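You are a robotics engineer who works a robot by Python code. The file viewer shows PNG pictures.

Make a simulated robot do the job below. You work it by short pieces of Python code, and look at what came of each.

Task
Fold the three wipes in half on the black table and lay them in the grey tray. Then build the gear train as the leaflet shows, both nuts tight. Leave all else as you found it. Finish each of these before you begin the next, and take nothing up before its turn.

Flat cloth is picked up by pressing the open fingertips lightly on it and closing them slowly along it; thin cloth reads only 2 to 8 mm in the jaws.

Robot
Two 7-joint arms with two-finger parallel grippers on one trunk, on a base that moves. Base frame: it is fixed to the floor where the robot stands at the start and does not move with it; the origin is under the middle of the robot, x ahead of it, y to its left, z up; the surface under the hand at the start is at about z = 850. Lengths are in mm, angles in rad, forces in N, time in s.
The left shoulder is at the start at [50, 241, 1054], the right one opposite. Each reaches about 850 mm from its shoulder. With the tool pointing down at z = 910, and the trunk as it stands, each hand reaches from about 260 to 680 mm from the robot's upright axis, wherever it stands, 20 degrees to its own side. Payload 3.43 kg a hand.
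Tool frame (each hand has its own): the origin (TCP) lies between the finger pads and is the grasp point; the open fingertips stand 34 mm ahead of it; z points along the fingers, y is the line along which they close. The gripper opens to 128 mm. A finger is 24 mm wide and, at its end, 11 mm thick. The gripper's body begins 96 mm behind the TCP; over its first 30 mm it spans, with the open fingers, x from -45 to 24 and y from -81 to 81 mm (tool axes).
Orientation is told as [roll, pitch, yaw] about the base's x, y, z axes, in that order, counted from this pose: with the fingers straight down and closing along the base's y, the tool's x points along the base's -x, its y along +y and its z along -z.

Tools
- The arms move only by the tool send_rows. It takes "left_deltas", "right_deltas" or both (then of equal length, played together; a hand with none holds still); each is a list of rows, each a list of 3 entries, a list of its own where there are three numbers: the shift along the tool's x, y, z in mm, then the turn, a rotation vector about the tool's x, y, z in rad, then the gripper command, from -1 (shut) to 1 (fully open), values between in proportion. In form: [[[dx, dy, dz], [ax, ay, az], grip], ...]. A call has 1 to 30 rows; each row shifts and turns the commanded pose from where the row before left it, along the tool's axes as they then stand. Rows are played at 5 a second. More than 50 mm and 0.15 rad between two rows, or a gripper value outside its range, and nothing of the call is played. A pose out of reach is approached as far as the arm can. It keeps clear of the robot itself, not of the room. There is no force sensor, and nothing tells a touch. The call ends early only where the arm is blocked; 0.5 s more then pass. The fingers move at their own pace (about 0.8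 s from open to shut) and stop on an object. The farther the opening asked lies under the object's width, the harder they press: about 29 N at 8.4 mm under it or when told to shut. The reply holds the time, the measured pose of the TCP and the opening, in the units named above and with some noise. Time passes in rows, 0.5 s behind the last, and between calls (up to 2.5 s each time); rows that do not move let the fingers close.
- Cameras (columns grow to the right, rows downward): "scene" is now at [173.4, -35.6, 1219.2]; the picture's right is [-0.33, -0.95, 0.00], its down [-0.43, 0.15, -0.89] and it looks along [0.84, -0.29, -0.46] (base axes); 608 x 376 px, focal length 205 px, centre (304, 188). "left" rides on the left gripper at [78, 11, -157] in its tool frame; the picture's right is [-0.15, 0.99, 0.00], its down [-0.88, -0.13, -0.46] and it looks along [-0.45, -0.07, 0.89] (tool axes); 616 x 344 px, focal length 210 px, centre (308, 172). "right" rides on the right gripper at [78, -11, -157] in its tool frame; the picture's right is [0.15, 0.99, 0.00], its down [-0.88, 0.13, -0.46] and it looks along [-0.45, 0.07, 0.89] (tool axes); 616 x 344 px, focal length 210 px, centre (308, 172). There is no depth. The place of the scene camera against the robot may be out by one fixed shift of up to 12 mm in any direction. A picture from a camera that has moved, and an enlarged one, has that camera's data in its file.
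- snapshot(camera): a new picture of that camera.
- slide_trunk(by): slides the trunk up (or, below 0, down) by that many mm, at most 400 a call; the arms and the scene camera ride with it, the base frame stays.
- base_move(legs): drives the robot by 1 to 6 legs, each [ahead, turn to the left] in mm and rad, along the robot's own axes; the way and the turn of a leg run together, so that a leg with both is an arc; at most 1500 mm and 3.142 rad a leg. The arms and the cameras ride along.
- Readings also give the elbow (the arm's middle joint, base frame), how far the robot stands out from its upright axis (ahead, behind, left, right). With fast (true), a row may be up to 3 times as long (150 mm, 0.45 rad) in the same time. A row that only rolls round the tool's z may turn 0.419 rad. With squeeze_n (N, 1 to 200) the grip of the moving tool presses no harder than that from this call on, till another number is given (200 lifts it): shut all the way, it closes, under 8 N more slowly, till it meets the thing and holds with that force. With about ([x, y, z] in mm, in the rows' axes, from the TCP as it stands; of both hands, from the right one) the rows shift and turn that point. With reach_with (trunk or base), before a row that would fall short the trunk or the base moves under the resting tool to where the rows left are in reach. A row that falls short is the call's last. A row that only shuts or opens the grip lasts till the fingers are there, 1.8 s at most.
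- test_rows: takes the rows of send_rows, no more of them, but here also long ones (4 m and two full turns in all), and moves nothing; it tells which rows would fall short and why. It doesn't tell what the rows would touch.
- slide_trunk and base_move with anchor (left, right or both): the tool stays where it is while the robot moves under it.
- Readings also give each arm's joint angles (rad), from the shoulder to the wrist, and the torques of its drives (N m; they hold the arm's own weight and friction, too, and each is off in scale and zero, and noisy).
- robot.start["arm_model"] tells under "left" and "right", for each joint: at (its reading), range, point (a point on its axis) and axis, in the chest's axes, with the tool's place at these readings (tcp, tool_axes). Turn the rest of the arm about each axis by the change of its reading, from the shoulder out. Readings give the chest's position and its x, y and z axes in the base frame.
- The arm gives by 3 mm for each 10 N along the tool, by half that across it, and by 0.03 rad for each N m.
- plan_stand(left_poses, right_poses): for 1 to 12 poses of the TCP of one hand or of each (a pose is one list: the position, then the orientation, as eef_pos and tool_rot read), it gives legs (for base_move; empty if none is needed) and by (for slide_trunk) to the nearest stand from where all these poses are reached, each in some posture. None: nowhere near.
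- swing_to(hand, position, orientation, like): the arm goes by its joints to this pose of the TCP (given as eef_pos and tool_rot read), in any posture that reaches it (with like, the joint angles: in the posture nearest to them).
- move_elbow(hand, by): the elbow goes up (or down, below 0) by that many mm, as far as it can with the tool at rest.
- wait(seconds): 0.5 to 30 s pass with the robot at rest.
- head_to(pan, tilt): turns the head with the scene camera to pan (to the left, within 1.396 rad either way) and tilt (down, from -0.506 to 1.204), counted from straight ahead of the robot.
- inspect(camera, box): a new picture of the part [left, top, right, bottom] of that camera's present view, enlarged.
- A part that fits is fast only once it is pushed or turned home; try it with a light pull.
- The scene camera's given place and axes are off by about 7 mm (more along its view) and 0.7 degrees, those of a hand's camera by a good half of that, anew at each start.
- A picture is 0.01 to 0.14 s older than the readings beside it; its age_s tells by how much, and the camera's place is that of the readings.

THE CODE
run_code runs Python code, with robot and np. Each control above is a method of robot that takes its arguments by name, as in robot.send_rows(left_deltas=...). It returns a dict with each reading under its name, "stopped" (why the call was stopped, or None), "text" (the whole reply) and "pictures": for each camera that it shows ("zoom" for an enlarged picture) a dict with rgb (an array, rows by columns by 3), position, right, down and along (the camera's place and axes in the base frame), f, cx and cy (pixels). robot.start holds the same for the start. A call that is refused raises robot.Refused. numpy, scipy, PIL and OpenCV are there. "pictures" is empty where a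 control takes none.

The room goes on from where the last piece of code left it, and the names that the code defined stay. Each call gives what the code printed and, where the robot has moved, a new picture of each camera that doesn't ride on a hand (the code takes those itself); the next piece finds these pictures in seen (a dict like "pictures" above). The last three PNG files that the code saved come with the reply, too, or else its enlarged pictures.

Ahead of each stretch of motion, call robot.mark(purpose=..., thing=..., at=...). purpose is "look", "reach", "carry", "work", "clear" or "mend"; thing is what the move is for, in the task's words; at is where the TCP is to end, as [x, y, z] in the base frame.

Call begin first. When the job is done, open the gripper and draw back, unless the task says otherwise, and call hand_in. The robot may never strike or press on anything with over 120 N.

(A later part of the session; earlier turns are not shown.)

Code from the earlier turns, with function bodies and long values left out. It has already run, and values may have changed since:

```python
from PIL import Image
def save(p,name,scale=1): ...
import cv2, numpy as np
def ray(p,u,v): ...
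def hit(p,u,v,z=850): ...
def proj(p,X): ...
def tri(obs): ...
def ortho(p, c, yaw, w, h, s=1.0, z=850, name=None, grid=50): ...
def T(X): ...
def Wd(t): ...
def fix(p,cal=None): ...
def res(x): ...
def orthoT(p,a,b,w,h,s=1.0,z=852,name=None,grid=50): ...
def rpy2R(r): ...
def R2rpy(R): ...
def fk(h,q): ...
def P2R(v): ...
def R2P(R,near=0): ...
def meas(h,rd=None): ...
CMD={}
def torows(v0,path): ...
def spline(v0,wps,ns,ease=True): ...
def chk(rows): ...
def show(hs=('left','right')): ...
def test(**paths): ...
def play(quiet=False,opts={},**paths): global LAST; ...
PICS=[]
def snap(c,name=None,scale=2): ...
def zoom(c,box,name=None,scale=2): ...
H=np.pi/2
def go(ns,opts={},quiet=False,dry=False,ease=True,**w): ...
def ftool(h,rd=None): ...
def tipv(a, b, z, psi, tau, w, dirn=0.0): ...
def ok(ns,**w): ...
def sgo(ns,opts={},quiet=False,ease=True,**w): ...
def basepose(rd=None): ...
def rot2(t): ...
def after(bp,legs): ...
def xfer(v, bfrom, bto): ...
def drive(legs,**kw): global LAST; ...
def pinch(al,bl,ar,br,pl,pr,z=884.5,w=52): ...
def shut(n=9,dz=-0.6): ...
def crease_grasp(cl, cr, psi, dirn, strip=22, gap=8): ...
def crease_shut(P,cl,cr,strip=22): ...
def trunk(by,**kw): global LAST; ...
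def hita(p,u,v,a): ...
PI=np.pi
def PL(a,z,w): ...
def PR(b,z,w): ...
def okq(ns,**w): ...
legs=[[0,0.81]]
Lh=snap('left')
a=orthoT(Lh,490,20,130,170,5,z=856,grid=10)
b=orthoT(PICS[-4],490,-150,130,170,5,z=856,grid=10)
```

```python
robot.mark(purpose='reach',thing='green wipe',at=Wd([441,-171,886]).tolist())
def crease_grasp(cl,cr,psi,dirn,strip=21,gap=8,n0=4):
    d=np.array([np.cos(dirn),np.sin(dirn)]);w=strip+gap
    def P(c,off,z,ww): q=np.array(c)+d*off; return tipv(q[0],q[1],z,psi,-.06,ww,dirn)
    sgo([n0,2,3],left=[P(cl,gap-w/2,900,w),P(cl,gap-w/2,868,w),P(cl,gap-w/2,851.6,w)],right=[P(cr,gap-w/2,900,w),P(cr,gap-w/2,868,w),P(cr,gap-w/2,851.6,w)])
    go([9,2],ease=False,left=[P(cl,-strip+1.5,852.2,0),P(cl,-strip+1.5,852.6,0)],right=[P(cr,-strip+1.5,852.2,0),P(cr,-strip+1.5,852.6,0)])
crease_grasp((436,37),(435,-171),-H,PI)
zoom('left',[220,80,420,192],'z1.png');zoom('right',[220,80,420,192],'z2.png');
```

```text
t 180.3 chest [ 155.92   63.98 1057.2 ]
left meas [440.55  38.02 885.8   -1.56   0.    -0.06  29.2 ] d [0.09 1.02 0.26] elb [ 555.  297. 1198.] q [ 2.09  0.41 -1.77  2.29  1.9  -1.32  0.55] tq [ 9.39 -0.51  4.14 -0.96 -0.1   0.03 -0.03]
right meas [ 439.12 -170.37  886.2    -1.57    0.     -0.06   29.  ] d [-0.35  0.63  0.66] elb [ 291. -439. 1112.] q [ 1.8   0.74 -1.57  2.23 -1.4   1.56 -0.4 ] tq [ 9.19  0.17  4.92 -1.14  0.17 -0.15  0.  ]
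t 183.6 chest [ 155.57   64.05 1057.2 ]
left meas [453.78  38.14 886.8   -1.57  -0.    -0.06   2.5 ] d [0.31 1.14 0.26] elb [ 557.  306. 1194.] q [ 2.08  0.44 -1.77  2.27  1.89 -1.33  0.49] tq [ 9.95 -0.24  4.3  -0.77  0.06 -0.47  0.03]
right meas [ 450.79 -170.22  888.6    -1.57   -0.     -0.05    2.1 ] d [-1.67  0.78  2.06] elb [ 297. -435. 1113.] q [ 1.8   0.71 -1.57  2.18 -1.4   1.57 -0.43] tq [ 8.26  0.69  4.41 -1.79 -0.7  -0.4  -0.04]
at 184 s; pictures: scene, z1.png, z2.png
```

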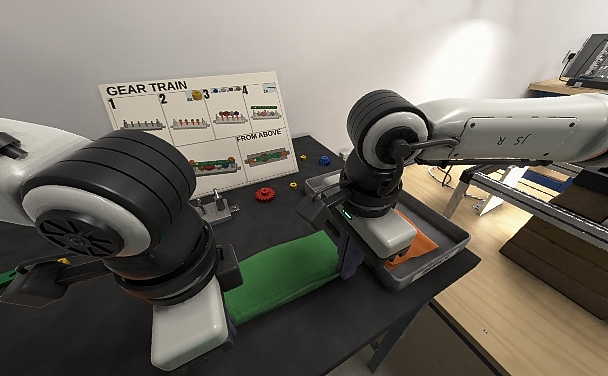

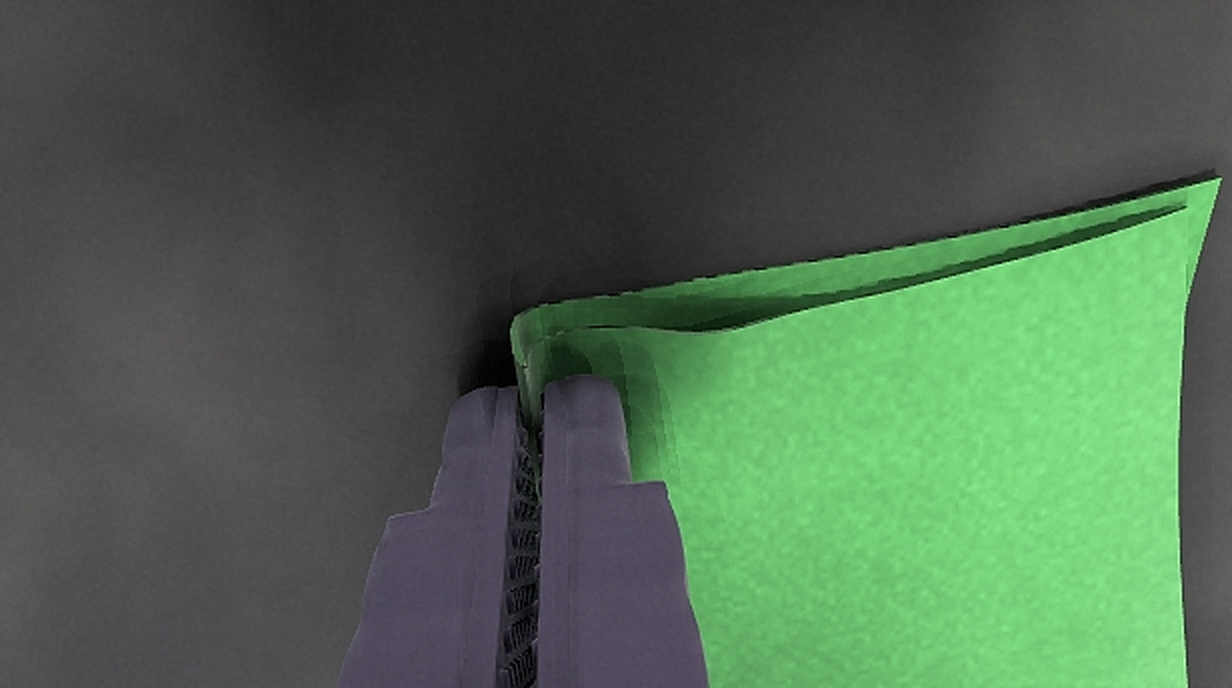

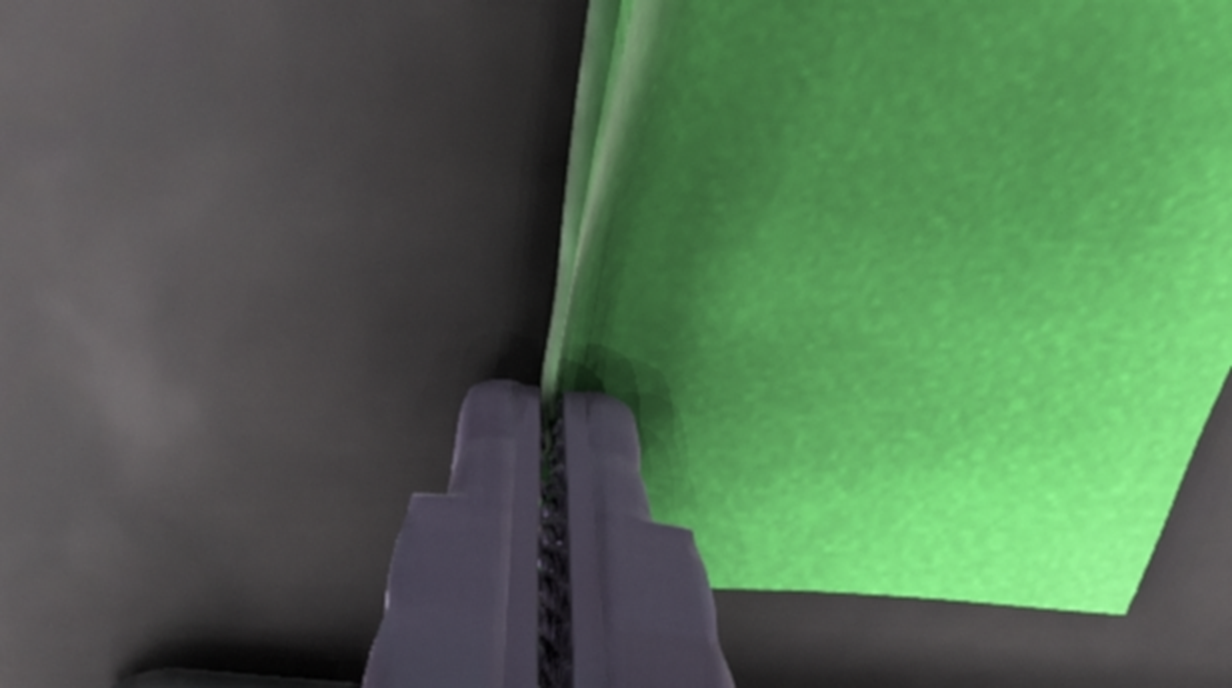

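```python
robot.mark(purpose='carry',thing='green wipe',at=Wd([437,-275,900]).tolist())
d=208/2*np.array([np.sin(.3),np.cos(.3)]);c=np.array([575,-40])
sgo([2,4,4],left=[[456,37,898,-H,0,-.05,0],[510,37,990,-H,0,0,0],[*(c+d),1058,-H-.3,0,0,0]],right=[[455,-171,898,-H,0,-.05,0],[510,-171,990,-H,0,0,0],[*(c-d),1058,-H-.3,0,0,0]])
Lg=snap('left','l.png');Z=zoom('scene',[130,90,400,290],'z1.png');
```

```text
t 186.0 chest [ 156.13   63.9  1057.  ]
left meas [ 606.57   60.45 1058.5    -1.86    0.      0.      2.3 ] d [0.83 1.1  0.5 ] elb [ 544.  341. 1207.] q [ 2.15  0.55 -1.6   1.57  2.08 -1.84 -0.45] tq [12.6  -1.3   4.89 -1.26 -0.24 -0.02 -0.01]
right meas [ 544.92 -137.56 1058.9    -1.86   -0.01    0.01    2.1 ] d [0.65 1.8  0.9 ] elb [ 343. -342. 1212.] q [ 2.12  0.34 -1.55  1.45 -1.07  1.83 -0.43] tq [11.25  2.26  5.26 -2.37  0.05 -0.1  -0.02]
at 187 s; pictures: scene, l.png, z1.png
```

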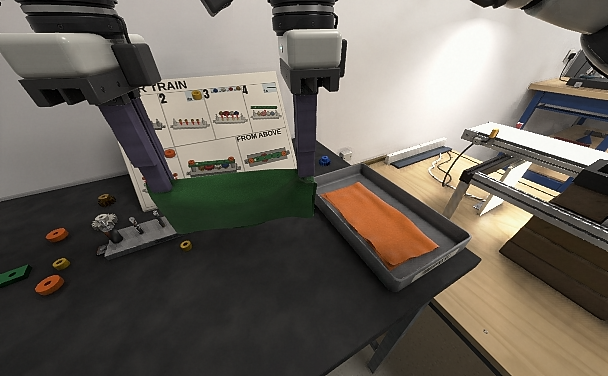

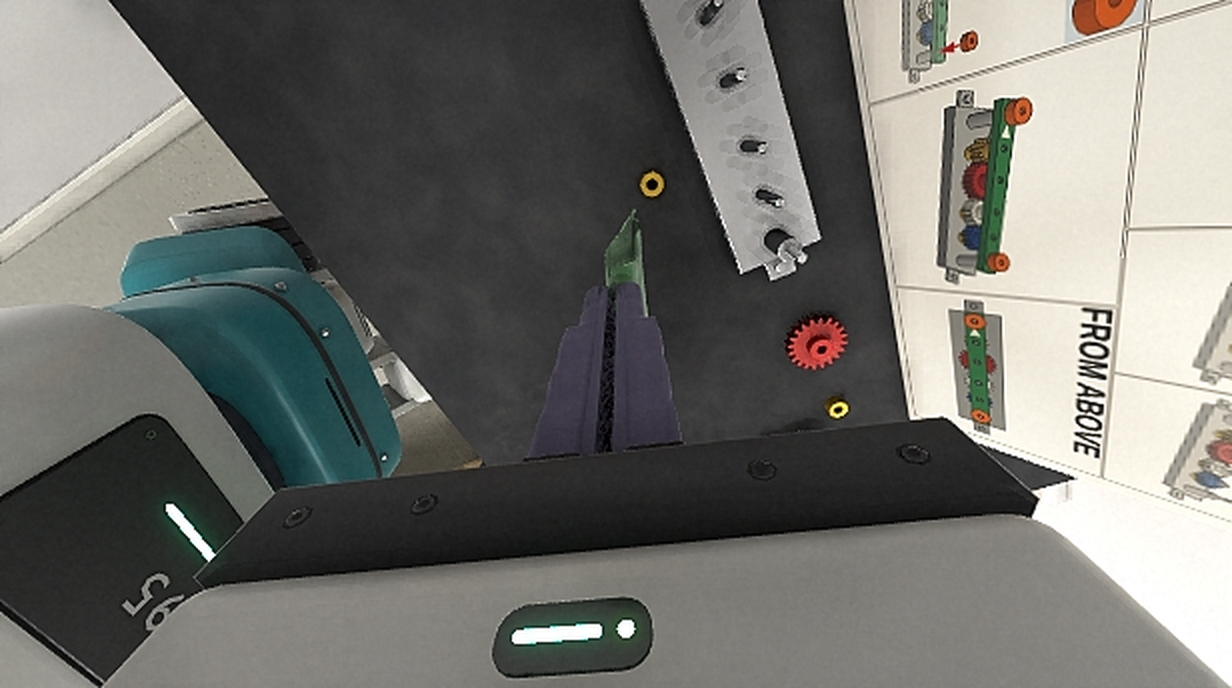

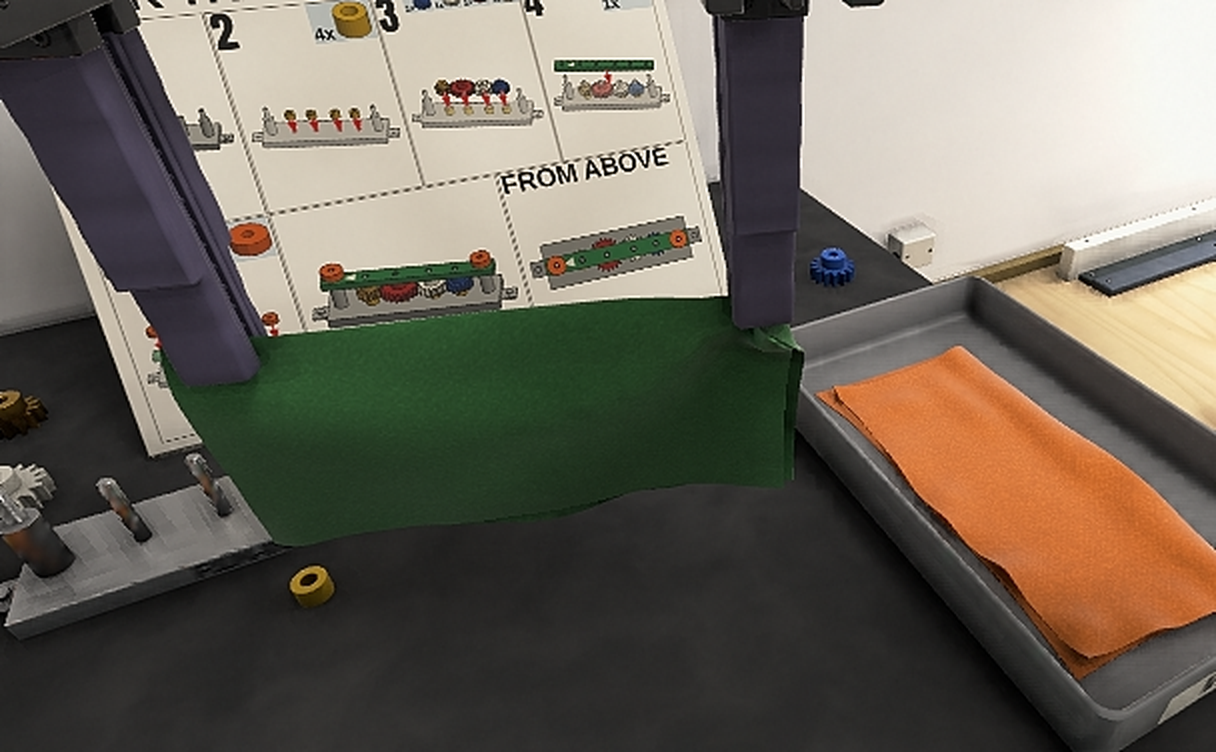

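```python
zoom('scene',[270,155,340,225],'z1.png')
drive([[0,-0.81]])
wl=[tipv(646,-372,1008,-PI,.1,0,-H)];wr=[tipv(438,-372,1008,-PI,.1,0,-H)]
mid=lambda h,e:[*(0.45*CMD[h][:2]+0.55*np.array(e[:2])),1058,(CMD[h][3]+e[3])/2,0,0,0]
sgo([4,4],left=[mid('left',wl[0])]+wl,right=[mid('right',wr[0])]+wr)
Lg=snap('left','l.png');Z=zoom('scene',[50,130,300,310],'z2.png');
```

```text
left ride err [1.26 0.78 0.1  0.   0.   0.  ]
right ride err [1.42 0.42 0.2  0.   0.   0.01]
base [156.21  64.11  -1.15] want [156.13  63.9   -1.13] None z 1057.0 [500.0, 280.0, 450.0, 390.0]
t 193.3 chest [ 155.92   63.98 1057.3 ]
left meas [ 645.06 -369.07 1042.2    -3.15   -0.1    -0.      2.5 ] d [-0.94 -0.47  0.37] elb [ 619.  -62. 1177.] q [ 2.01  0.49 -1.68  0.88  1.81 -1.79 -1.59] tq [14.77 -1.35  4.15  0.06 -0.29  0.29 -0.02]
right meas [ 437.43 -368.57 1042.4    -3.14   -0.1    -0.      2.1 ] d [-0.57  0.03  0.57] elb [ 156. -277. 1192.] q [ 2.05 -0.27 -1.6   0.66 -1.26  1.81 -0.2 ] tq [12.51  5.08  3.14 -2.02  0.1  -0.07  0.03]
at 194 s; pictures: scene, z1.png, l.png, z2.png
```

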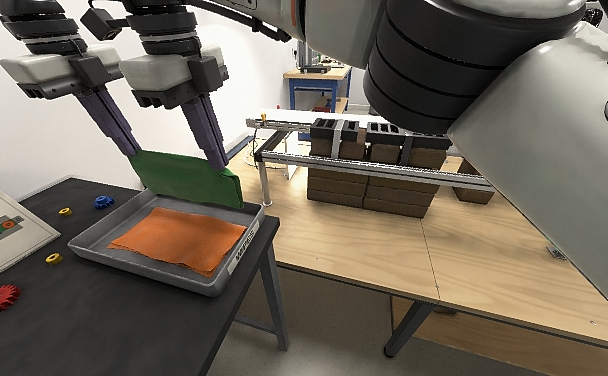

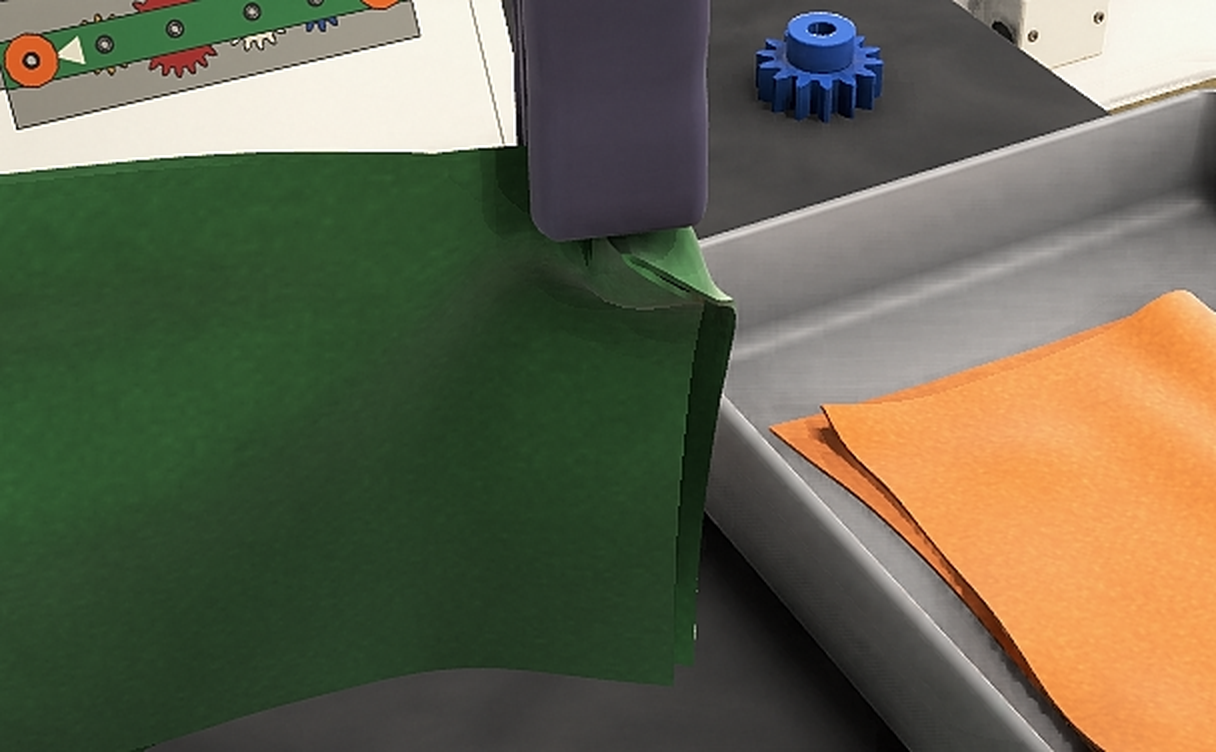

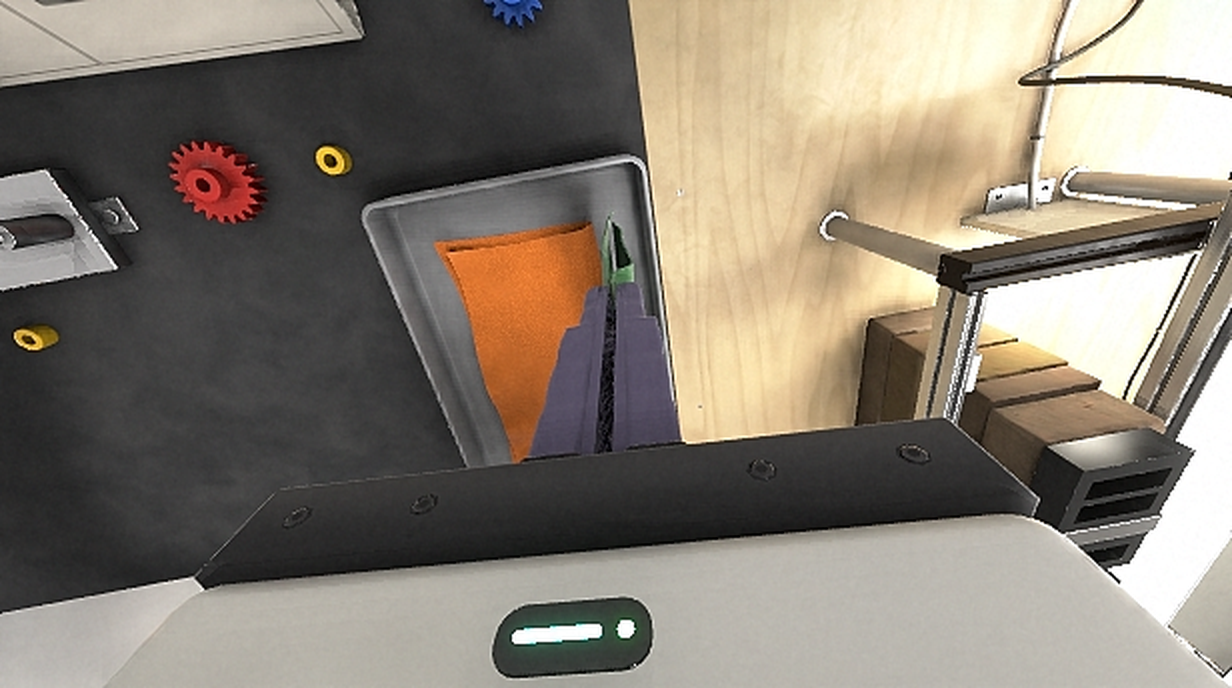

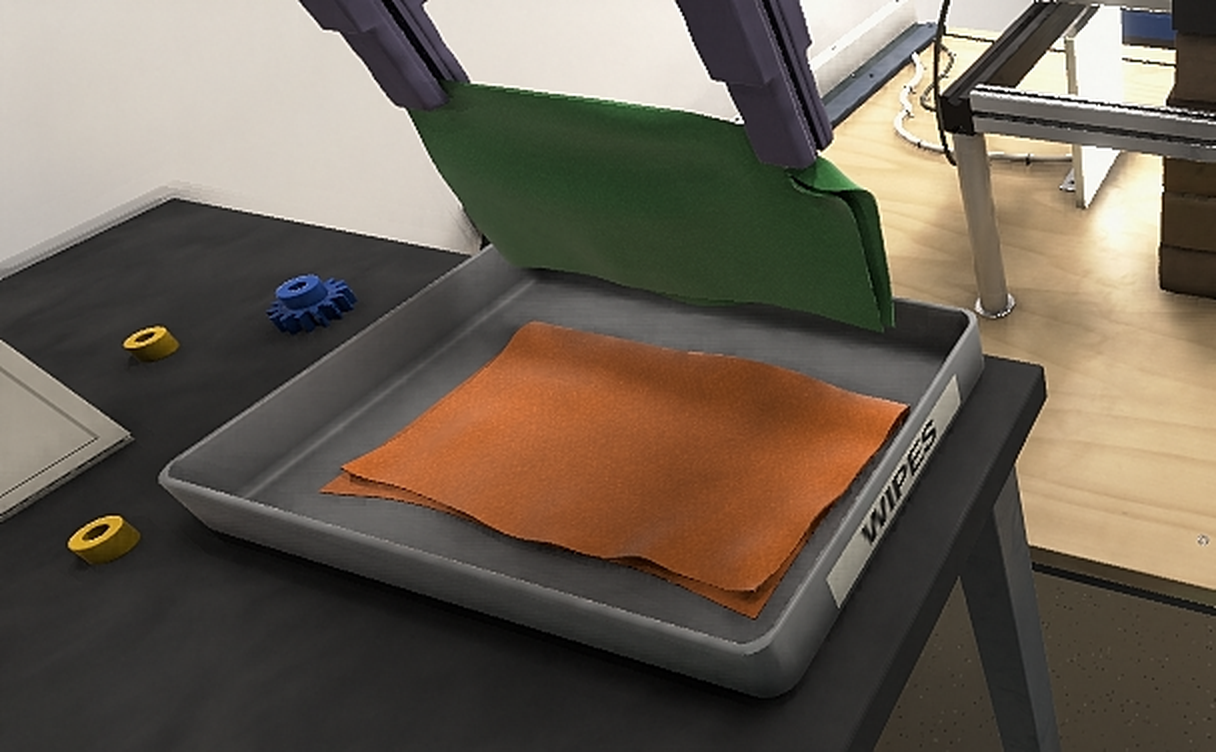

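```python
lay=[(-374,984,.1),(-363,964,.1),(-335,933,.12),(-300,898,.15),(-277,877,.17),(-268,867,.18)]
wl=[tipv(646,b,z,-PI,t,0,-H) for b,z,t in lay];wr=[tipv(438,b,z,-PI,t,0,-H) for b,z,t in lay]
robot.mark(purpose='carry',thing='green wipe',at=Wd(wr[-1][:3]).tolist())
sgo([2,2,3,3,2,2],left=wl,right=wr)
robot.mark(purpose='clear',thing='green wipe',at=Wd([420,-270,960]).tolist())
wl=[tipv(646,-267,869,-PI,.18,20,-H),tipv(646,-260,900,-PI,.14,26,-H),[610,-235,960,-PI+.2,0,0,30]]
wr=[tipv(438,-267,869,-PI,.18,20,-H),tipv(438,-260,900,-PI,.14,26,-H),[400,-275,960,-PI+.2,0,0,30]]
sgo([4,3,3],left=wl,right=wr)
Lg=snap('left','l.png');Rg=snap('right','r.png');Z=zoom('scene',[50,170,290,310],'z2.png');
```

```text
t 197.3 chest [ 155.99   63.91 1056.6 ]
left meas [ 645.29 -262.78  900.7    -3.15   -0.18   -0.      2.5 ] d [-0.71 -0.87  0.25] elb [ 700.   74. 1109.] q [ 1.9   1.04 -1.76  1.73  1.7  -1.47 -1.32] tq [11.15 -3.13  6.32 -0.35 -0.2   0.18 -0.09]
right meas [ 437.94 -262.43  900.7    -3.14   -0.18    0.      2.1 ] d [-0.06 -0.52  0.25] elb [ 150. -303. 1155.] q [ 1.92 -0.21 -1.7   1.31 -1.36  1.53  0.35] tq [10.32  4.47  5.13 -2.3   0.08  0.13 -0.03]
t 200.7 chest [ 156.06   63.97 1056.4 ]
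left meas [ 609.62 -235.93  960.7    -2.94    0.     -0.     30.  ] d [-0.38 -0.93  0.7 ] elb [ 687.   49. 1143.] q [ 2.03  0.93 -1.75  1.68  1.86 -1.74 -1.04] tq [11.03 -3.54  6.05 -0.59 -0.12  0.05 -0.05]
right meas [ 399.81 -275.34  960.     -2.94   -0.     -0.     30.  ] d [-0.19 -0.34  0.  ] elb [ 106. -331. 1165.] q [ 1.93 -0.04 -1.55  1.34 -1.23  1.65  0.05] tq [11.07  3.7   5.28 -1.99  0.05 -0.25  0.04]
at 201 s; pictures: scene, l.png, r.png, z2.png
```

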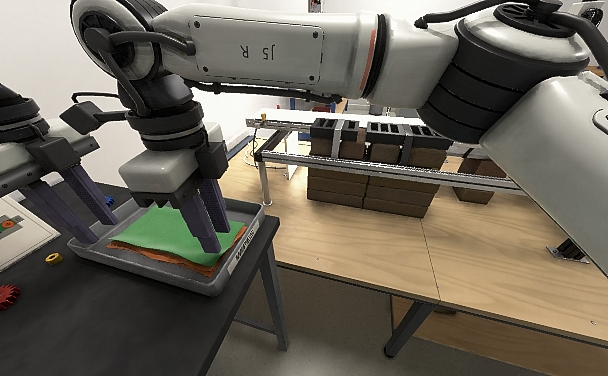

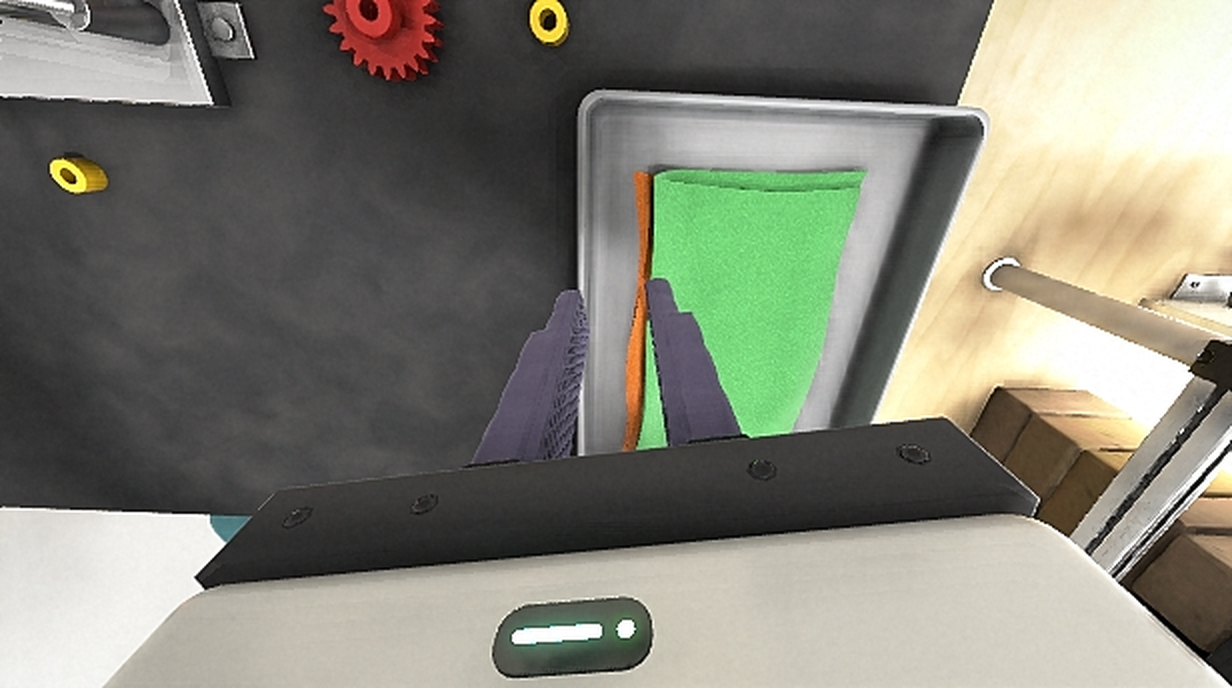

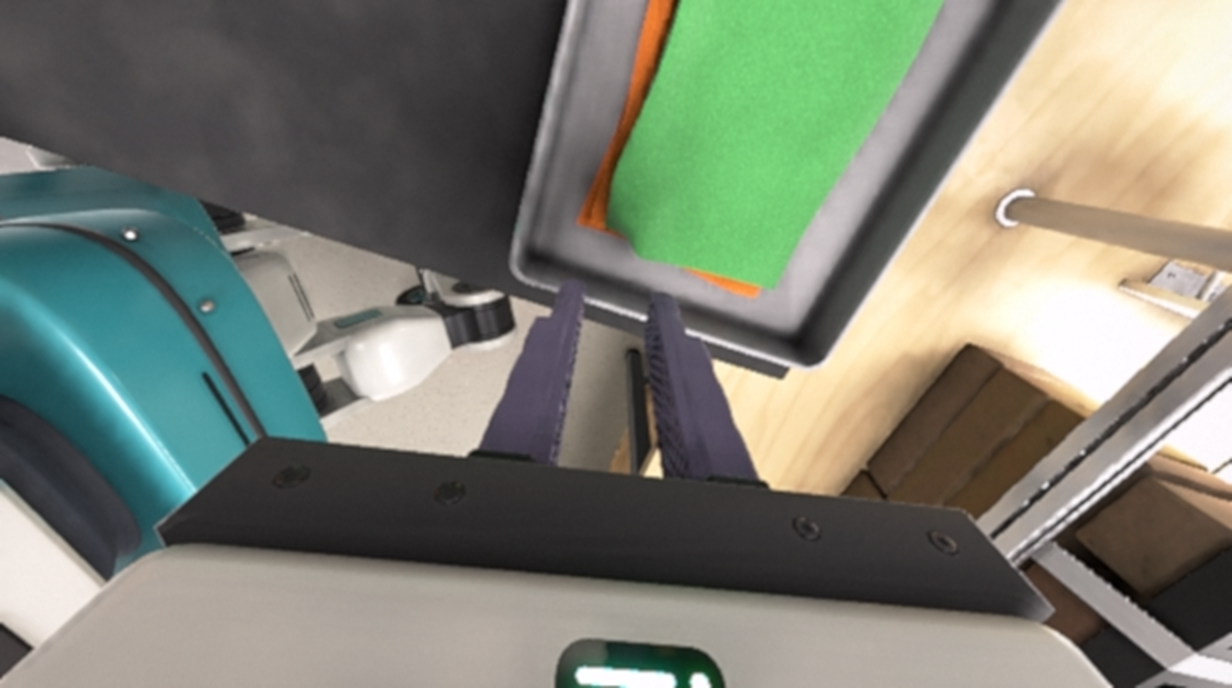

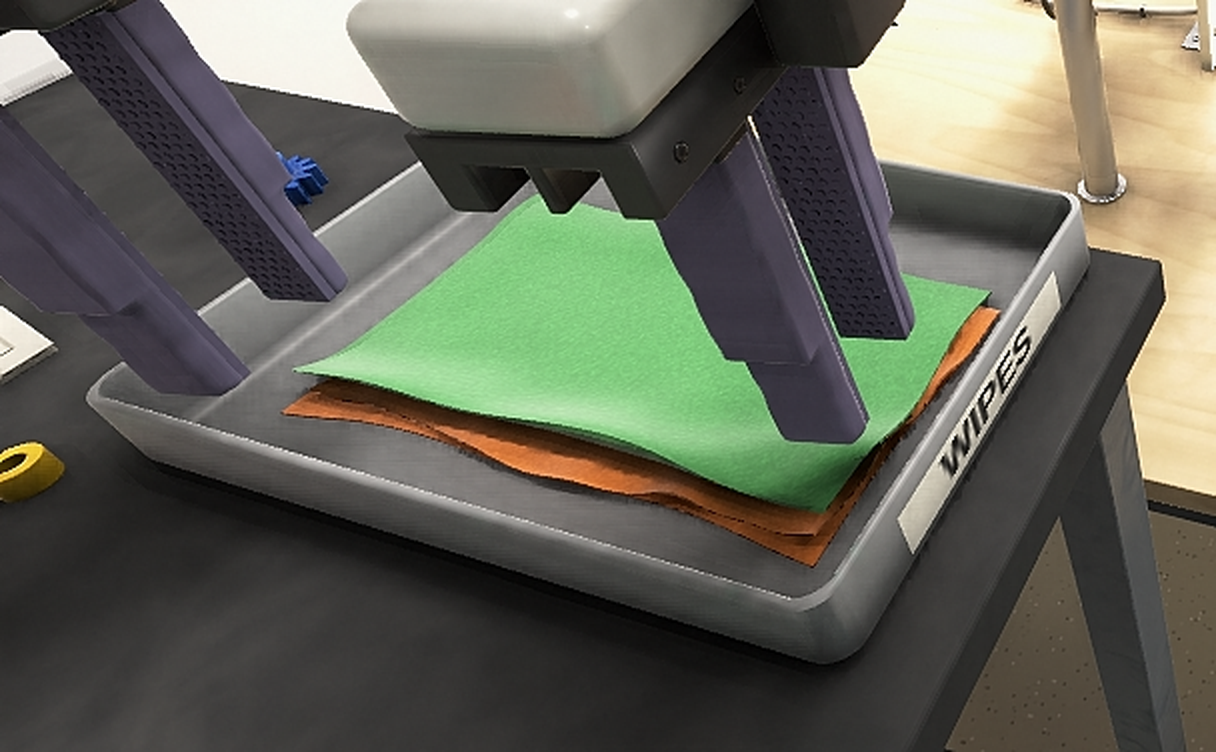

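```python
zoom('right',[270,70,410,160],'z1.png');zoom('scene',[180,205,270,285],'z2.png')
bp=basepose();legs=[[0,2.0]];bo=after(bp,legs);print(bp,bo)
hl=xfer([385,375,975,-.15,0,0,29],bo,bp);hr=xfer([580,330,985,-.15,0,0,29],bo,bp);print(hl,hr)
robot.mark(purpose='reach',thing='white wipe',at=Wd([610,375,886]).tolist())
sgo([7],left=[hl],right=[hr])
drive(legs)
sgo([4],left=[[402,378,935,0,0,0,29]],right=[[606,375,935,0,0,0,29]])
Lf=snap('left');Rf=snap('right')
a=orthoT(Lf,420,420,170,130,4,z=856,grid=10);b=orthoT(Rf,580,420,170,130,4,z=856,grid=10)
Image.fromarray(np.hstack([a,b])).save('o0.png')
```

```text
[156.06  63.97  -1.15] [156.06  63.97   0.85]
[ 343.61 -273.63  975.     -2.15    0.      0.     29.  ] [ 221.54 -432.21  985.     -2.15    0.      0.     29.  ]
t 202.8 chest [ 156.21   64.11 1057.  ]
left meas [ 343.33 -273.44  974.8    -2.15   -0.     -0.     30.  ] d [-0.27  0.19 -0.2 ] elb [ 576.  -82. 1213.] q [ 2.13  0.33 -1.72  1.74  2.09 -1.53  0.36] tq [11.34  0.51  5.5  -1.76 -0.18  0.16 -0.02]
right meas [ 220.9  -432.84  985.4    -2.15    0.     -0.     30.  ] d [-0.64 -0.62  0.4 ] elb [ -65. -379. 1141.] q [ 1.87  0.54 -1.48  1.52 -1.31  1.82 -1.11] tq [11.87 -0.02  5.37 -1.47  0.1  -0.03 -0.02]
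left ride err [-0.03 -0.31  0.3   0.    0.   -0.  ]
right ride err [-0.25 -0.14  0.1   0.   -0.    0.  ]
base [155.92  64.12   0.83] want [156.21  64.11   0.85] None z 1057.0 [550.0, 280.0, 380.0, 450.0]
t 209.1 chest [ 155.99   63.91 1057.  ]
left meas [402.46 376.87 935.5   -0.01   0.    -0.    30.  ] d [ 0.46 -1.13  0.5 ] elb [ 135.  511. 1198.] q [ 2.07  0.31 -1.78  1.75  2.03 -1.45  0.52] tq [12.49  1.33  5.47 -1.07 -0.1   0.08 -0.04]
right meas [605.65 373.76 934.4    0.    -0.01   0.    30.  ] d [-0.35 -1.24 -0.6 ] elb [ 638.   81. 1117.] q [ 1.77  0.41 -1.52  1.3  -1.42  1.75 -1.4 ] tq [13.82  1.24  5.49 -0.69  0.07 -0.24  0.05]
at 209 s; pictures: scene, z1.png, z2.png, o0.png
```

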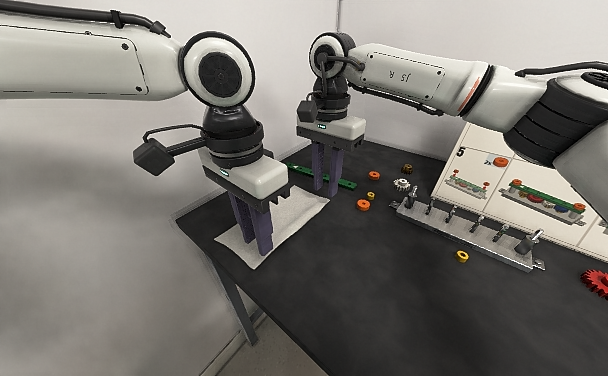

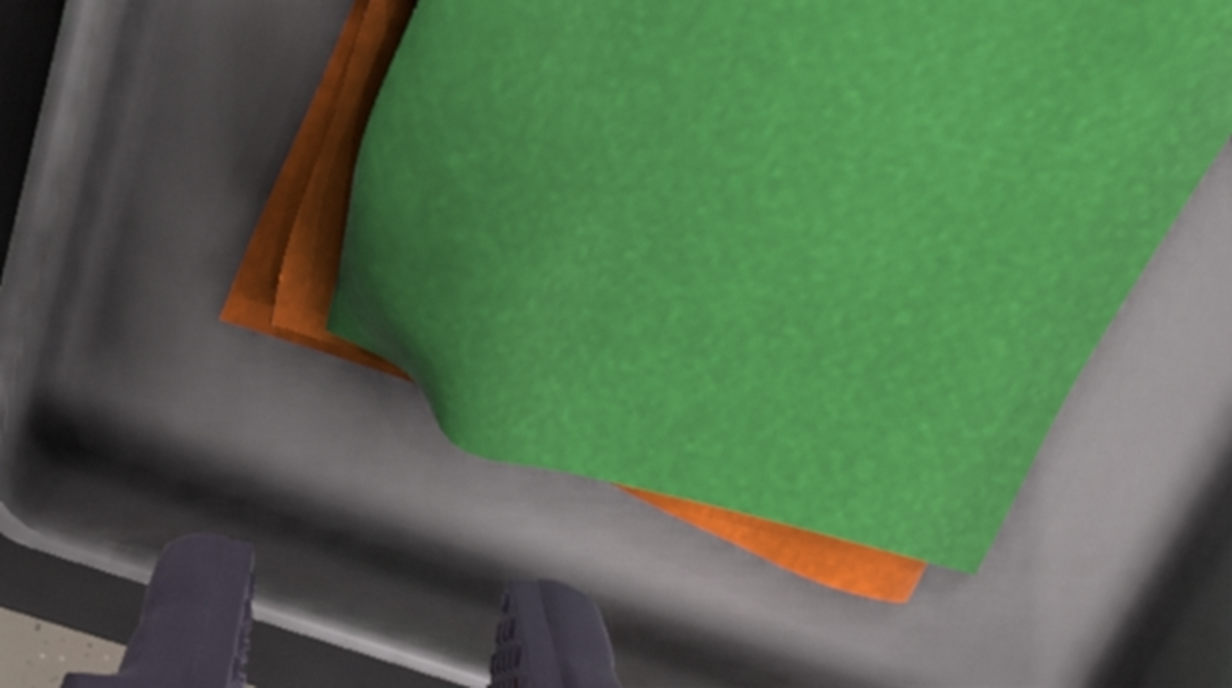

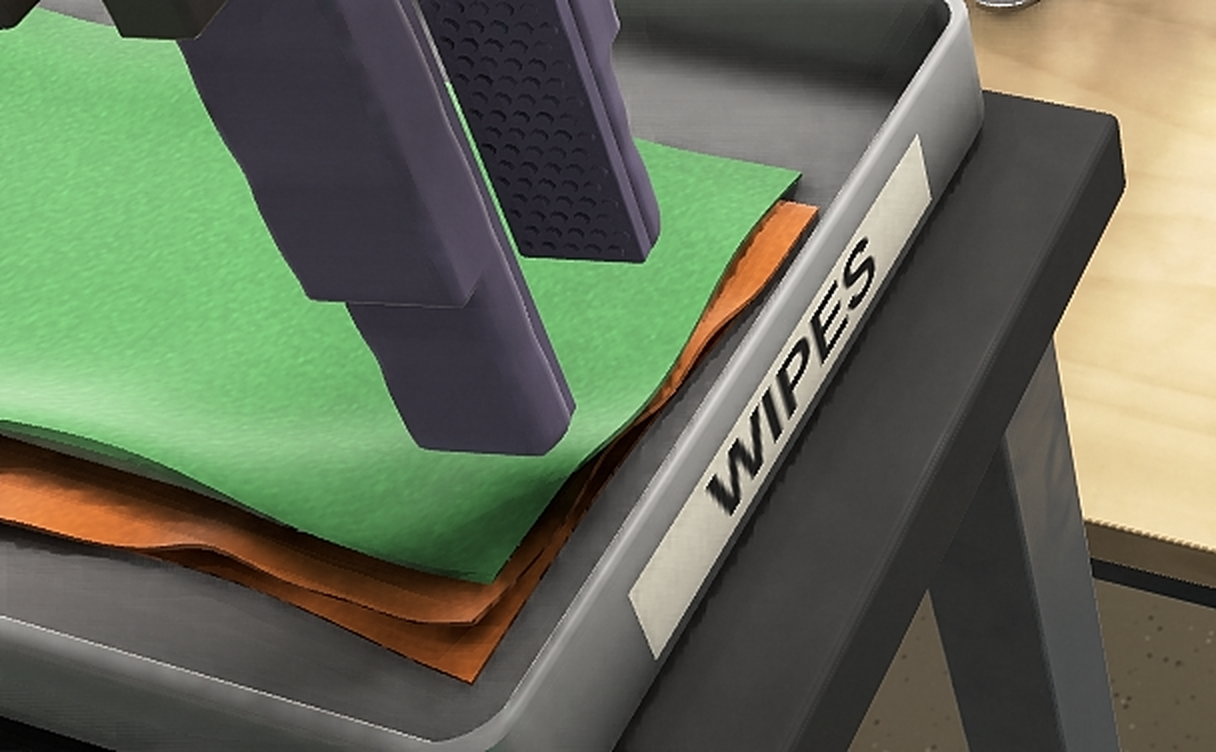

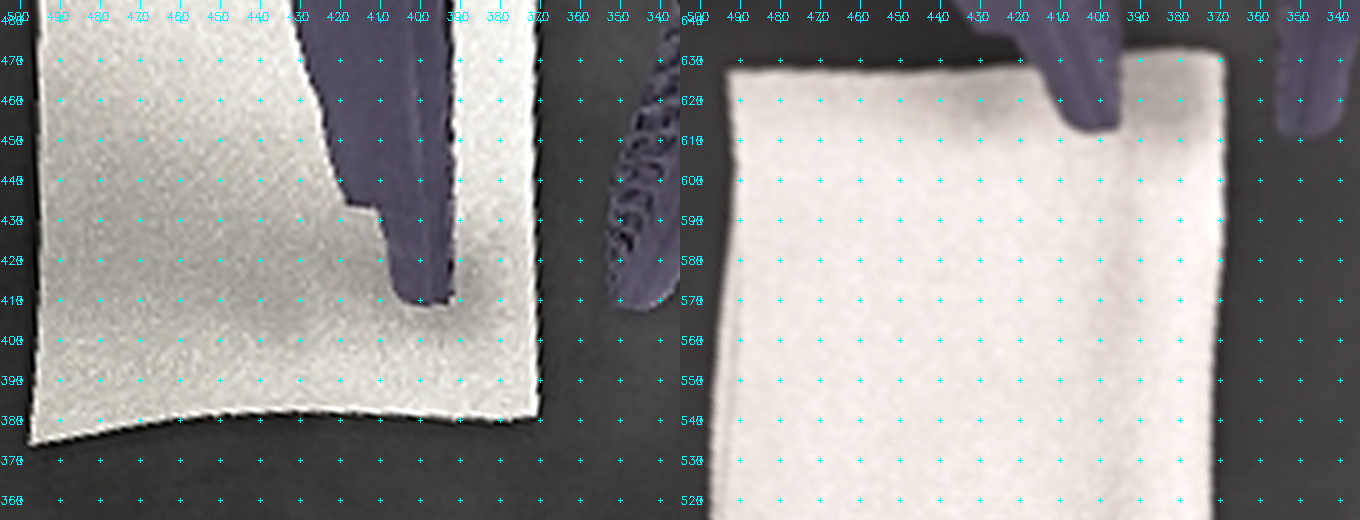

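```python
crease_grasp((400,372.5),(611,370),0,-H,strip=22,n0=1)
zoom('left',[220,80,420,192],'z1.png');zoom('right',[220,80,420,192],'z2.png');
```

```text
t 210.7 chest [ 155.92   63.84 1057.4 ]
left meas [400.96 376.4  886.1    0.     0.06  -0.    30.  ] d [ 0.96 -1.06  0.56] elb [ 148.  511. 1187.] q [ 2.03  0.27 -1.86  1.82  1.92 -1.36  0.61] tq [11.91  0.24  5.01 -0.95 -0.08 -0.03 -0.01]
right meas [610.48 374.38 885.8    0.     0.06   0.    29.8 ] d [-0.53 -0.58  0.26] elb [ 651.   63. 1091.] q [ 1.69  0.48 -1.54  1.41 -1.49  1.6  -1.37] tq [12.34  0.99  5.45 -0.16  0.12 -0.37  0.04]
t 213.3 chest [ 155.99   63.91 1057.4 ]
left meas [400.71 390.34 887.1    0.     0.06  -0.     2.3 ] d [ 0.71 -0.62  0.56] elb [ 141.  515. 1184.] q [ 2.02  0.3  -1.87  1.8   1.91 -1.37  0.57] tq [12.26  0.78  5.33 -1.05 -0.17 -0.05 -0.02]
right meas [610.99 387.53 886.6    0.     0.06   0.     2.5 ] d [-0.01 -0.93  0.06] elb [ 645.   75. 1091.] q [ 1.69  0.44 -1.54  1.35 -1.5   1.61 -1.39] tq [13.15  0.87  5.67 -0.38  0.09 -0.41  0.01]
at 213 s; pictures: scene, z1.png, z2.png
```

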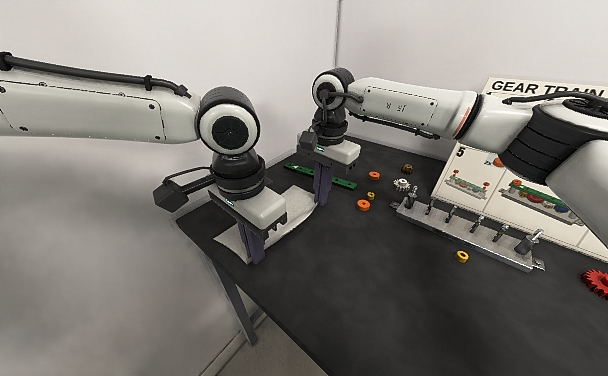

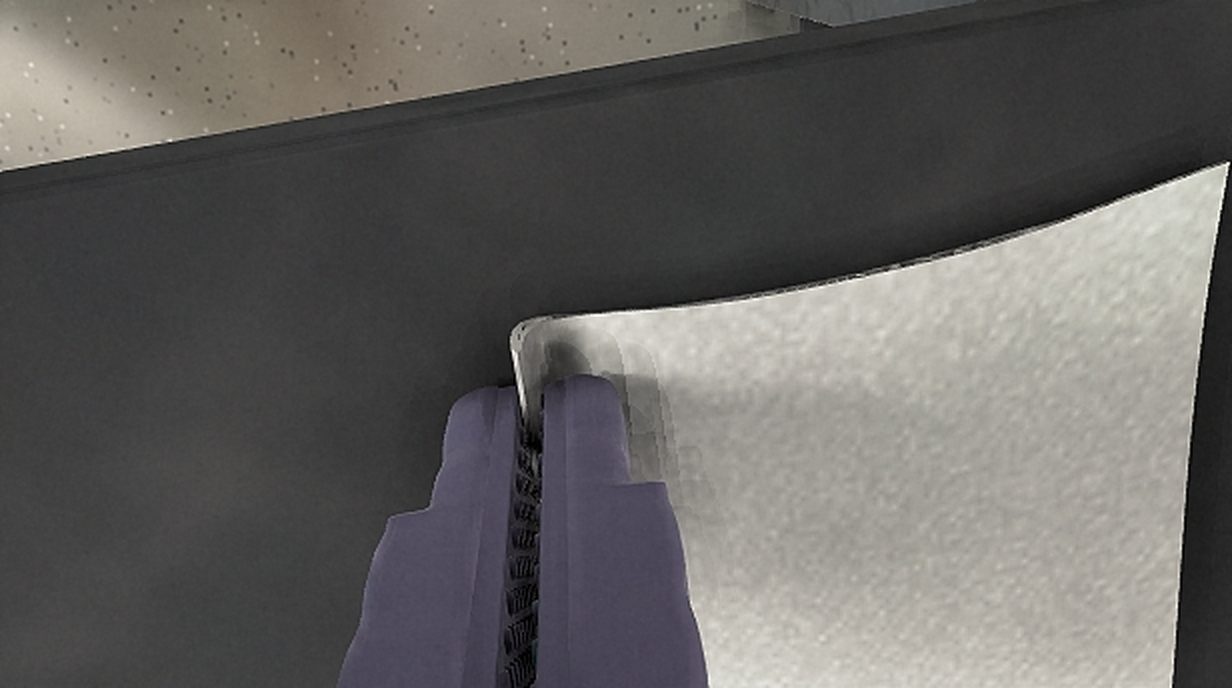

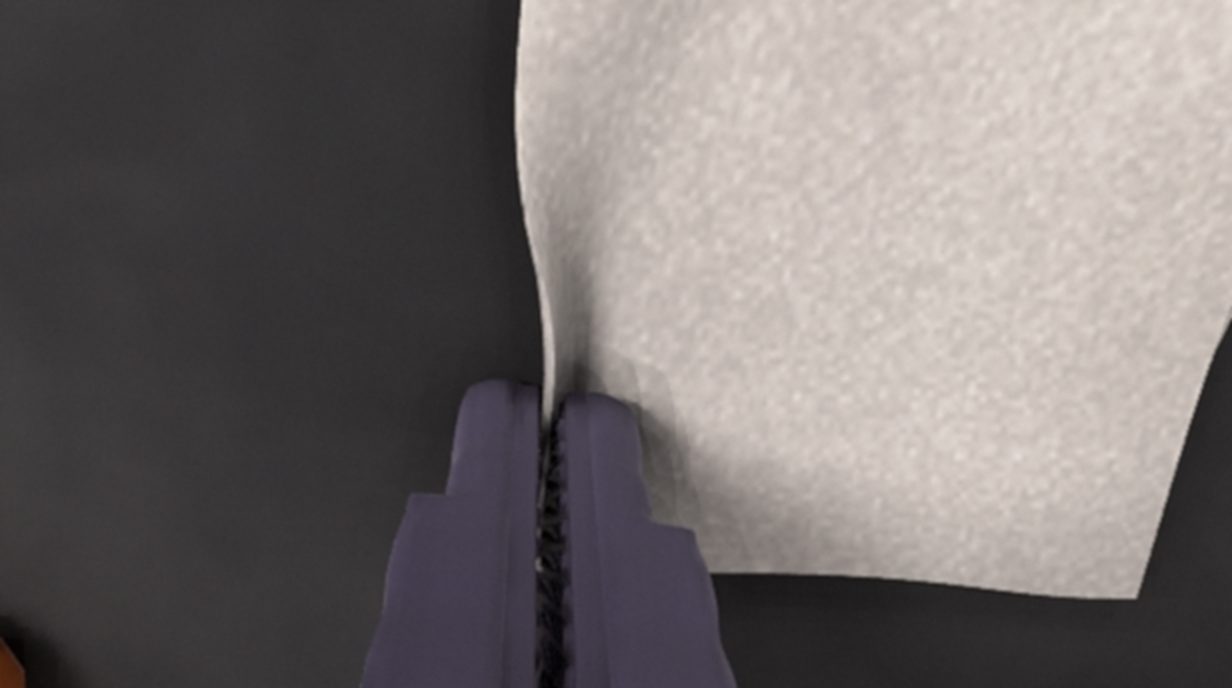

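```python
robot.mark(purpose='carry',thing='white wipe',at=Wd([437,-275,905]).tolist())
def pair(c,psi,z,L=210.5):
    d=L/2*np.array([np.cos(psi),np.sin(psi)]);c=np.array(c,float)
    return [*(c-d),z,psi,0,0,0],[*(c+d),z,psi,0,0,0]
ws=[pair((505.5,392),-.01,900),pair((505,410),0,985),pair((492,385),-.4,1050),pair((476,354),-.85,1062)]
sgo([2,4,4,4],left=[w[0] for w in ws],right=[w[1] for w in ws])
Z=zoom('scene',[170,90,420,290],'z1.png')
drive([[0,-1.98]])
c0=(CMD['left'][:2]+CMD['right'][:2])/2;p0=CMD['left'][3]
m=pair((c0+np.array([542,-368]))/2,(p0-PI)/2,1060)
sgo([4,4],left=[m[0],tipv(647,-370,1012,-PI,.1,0,-H)],right=[m[1],tipv(437,-370,1012,-PI,.1,0,-H)])
Lg=snap('left','l.png');Z=zoom('scene',[50,130,300,310],'z2.png');
```

```text
t 216.6 chest [ 156.06   63.97 1057.2 ]
left meas [ 406.62  433.02 1062.6    -0.85    0.     -0.      2.3 ] d [ 0.08 -0.05  0.6 ] elb [ 125.  505. 1215.] q [ 2.12  0.32 -1.57  1.4   2.07 -1.82 -0.53] tq [12.4  -0.11  5.   -1.71 -0.06 -0.09 -0.11]
right meas [ 545.72  274.17 1062.3    -0.85    0.      0.01    2.3 ] d [ 0.26 -0.76  0.3 ] elb [ 626.   -6. 1222.] q [ 2.23  0.58 -1.69  1.62 -1.    1.79 -0.39] tq [ 9.54 -0.58  4.95 -3.23  0.2   0.01  0.02]
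left ride err [-0.93  0.74  0.3  -0.   -0.01  0.  ]
right ride err [-0.98 -0.73 -0.5   0.    0.01 -0.  ]
base [156.21  63.97  -1.14] want [156.06  63.97  -1.15] None z 1057.2 [510.0, 280.0, 380.0, 460.0]
t 224.3 chest [ 156.06   63.97 1057.3 ]
left meas [ 645.6  -366.75 1045.6    -3.15   -0.1    -0.      2.3 ] d [-1.4  -0.14 -0.23] elb [ 618.  -61. 1178.] q [ 2.02  0.48 -1.67  0.87  1.81 -1.8  -1.6 ] tq [15.75 -1.69  4.29  0.01 -0.25  0.29 -0.05]
right meas [ 435.99 -366.5  1045.8    -3.14   -0.09   -0.01    2.3 ] d [-1.01  0.11 -0.03] elb [ 152. -273. 1208.] q [ 2.12 -0.25 -1.76  0.69 -1.08  1.76 -0.21] tq [12.08  5.49  3.   -3.01  0.03 -0.21  0.07]
at 225 s; pictures: scene, z1.png, l.png, z2.png
```

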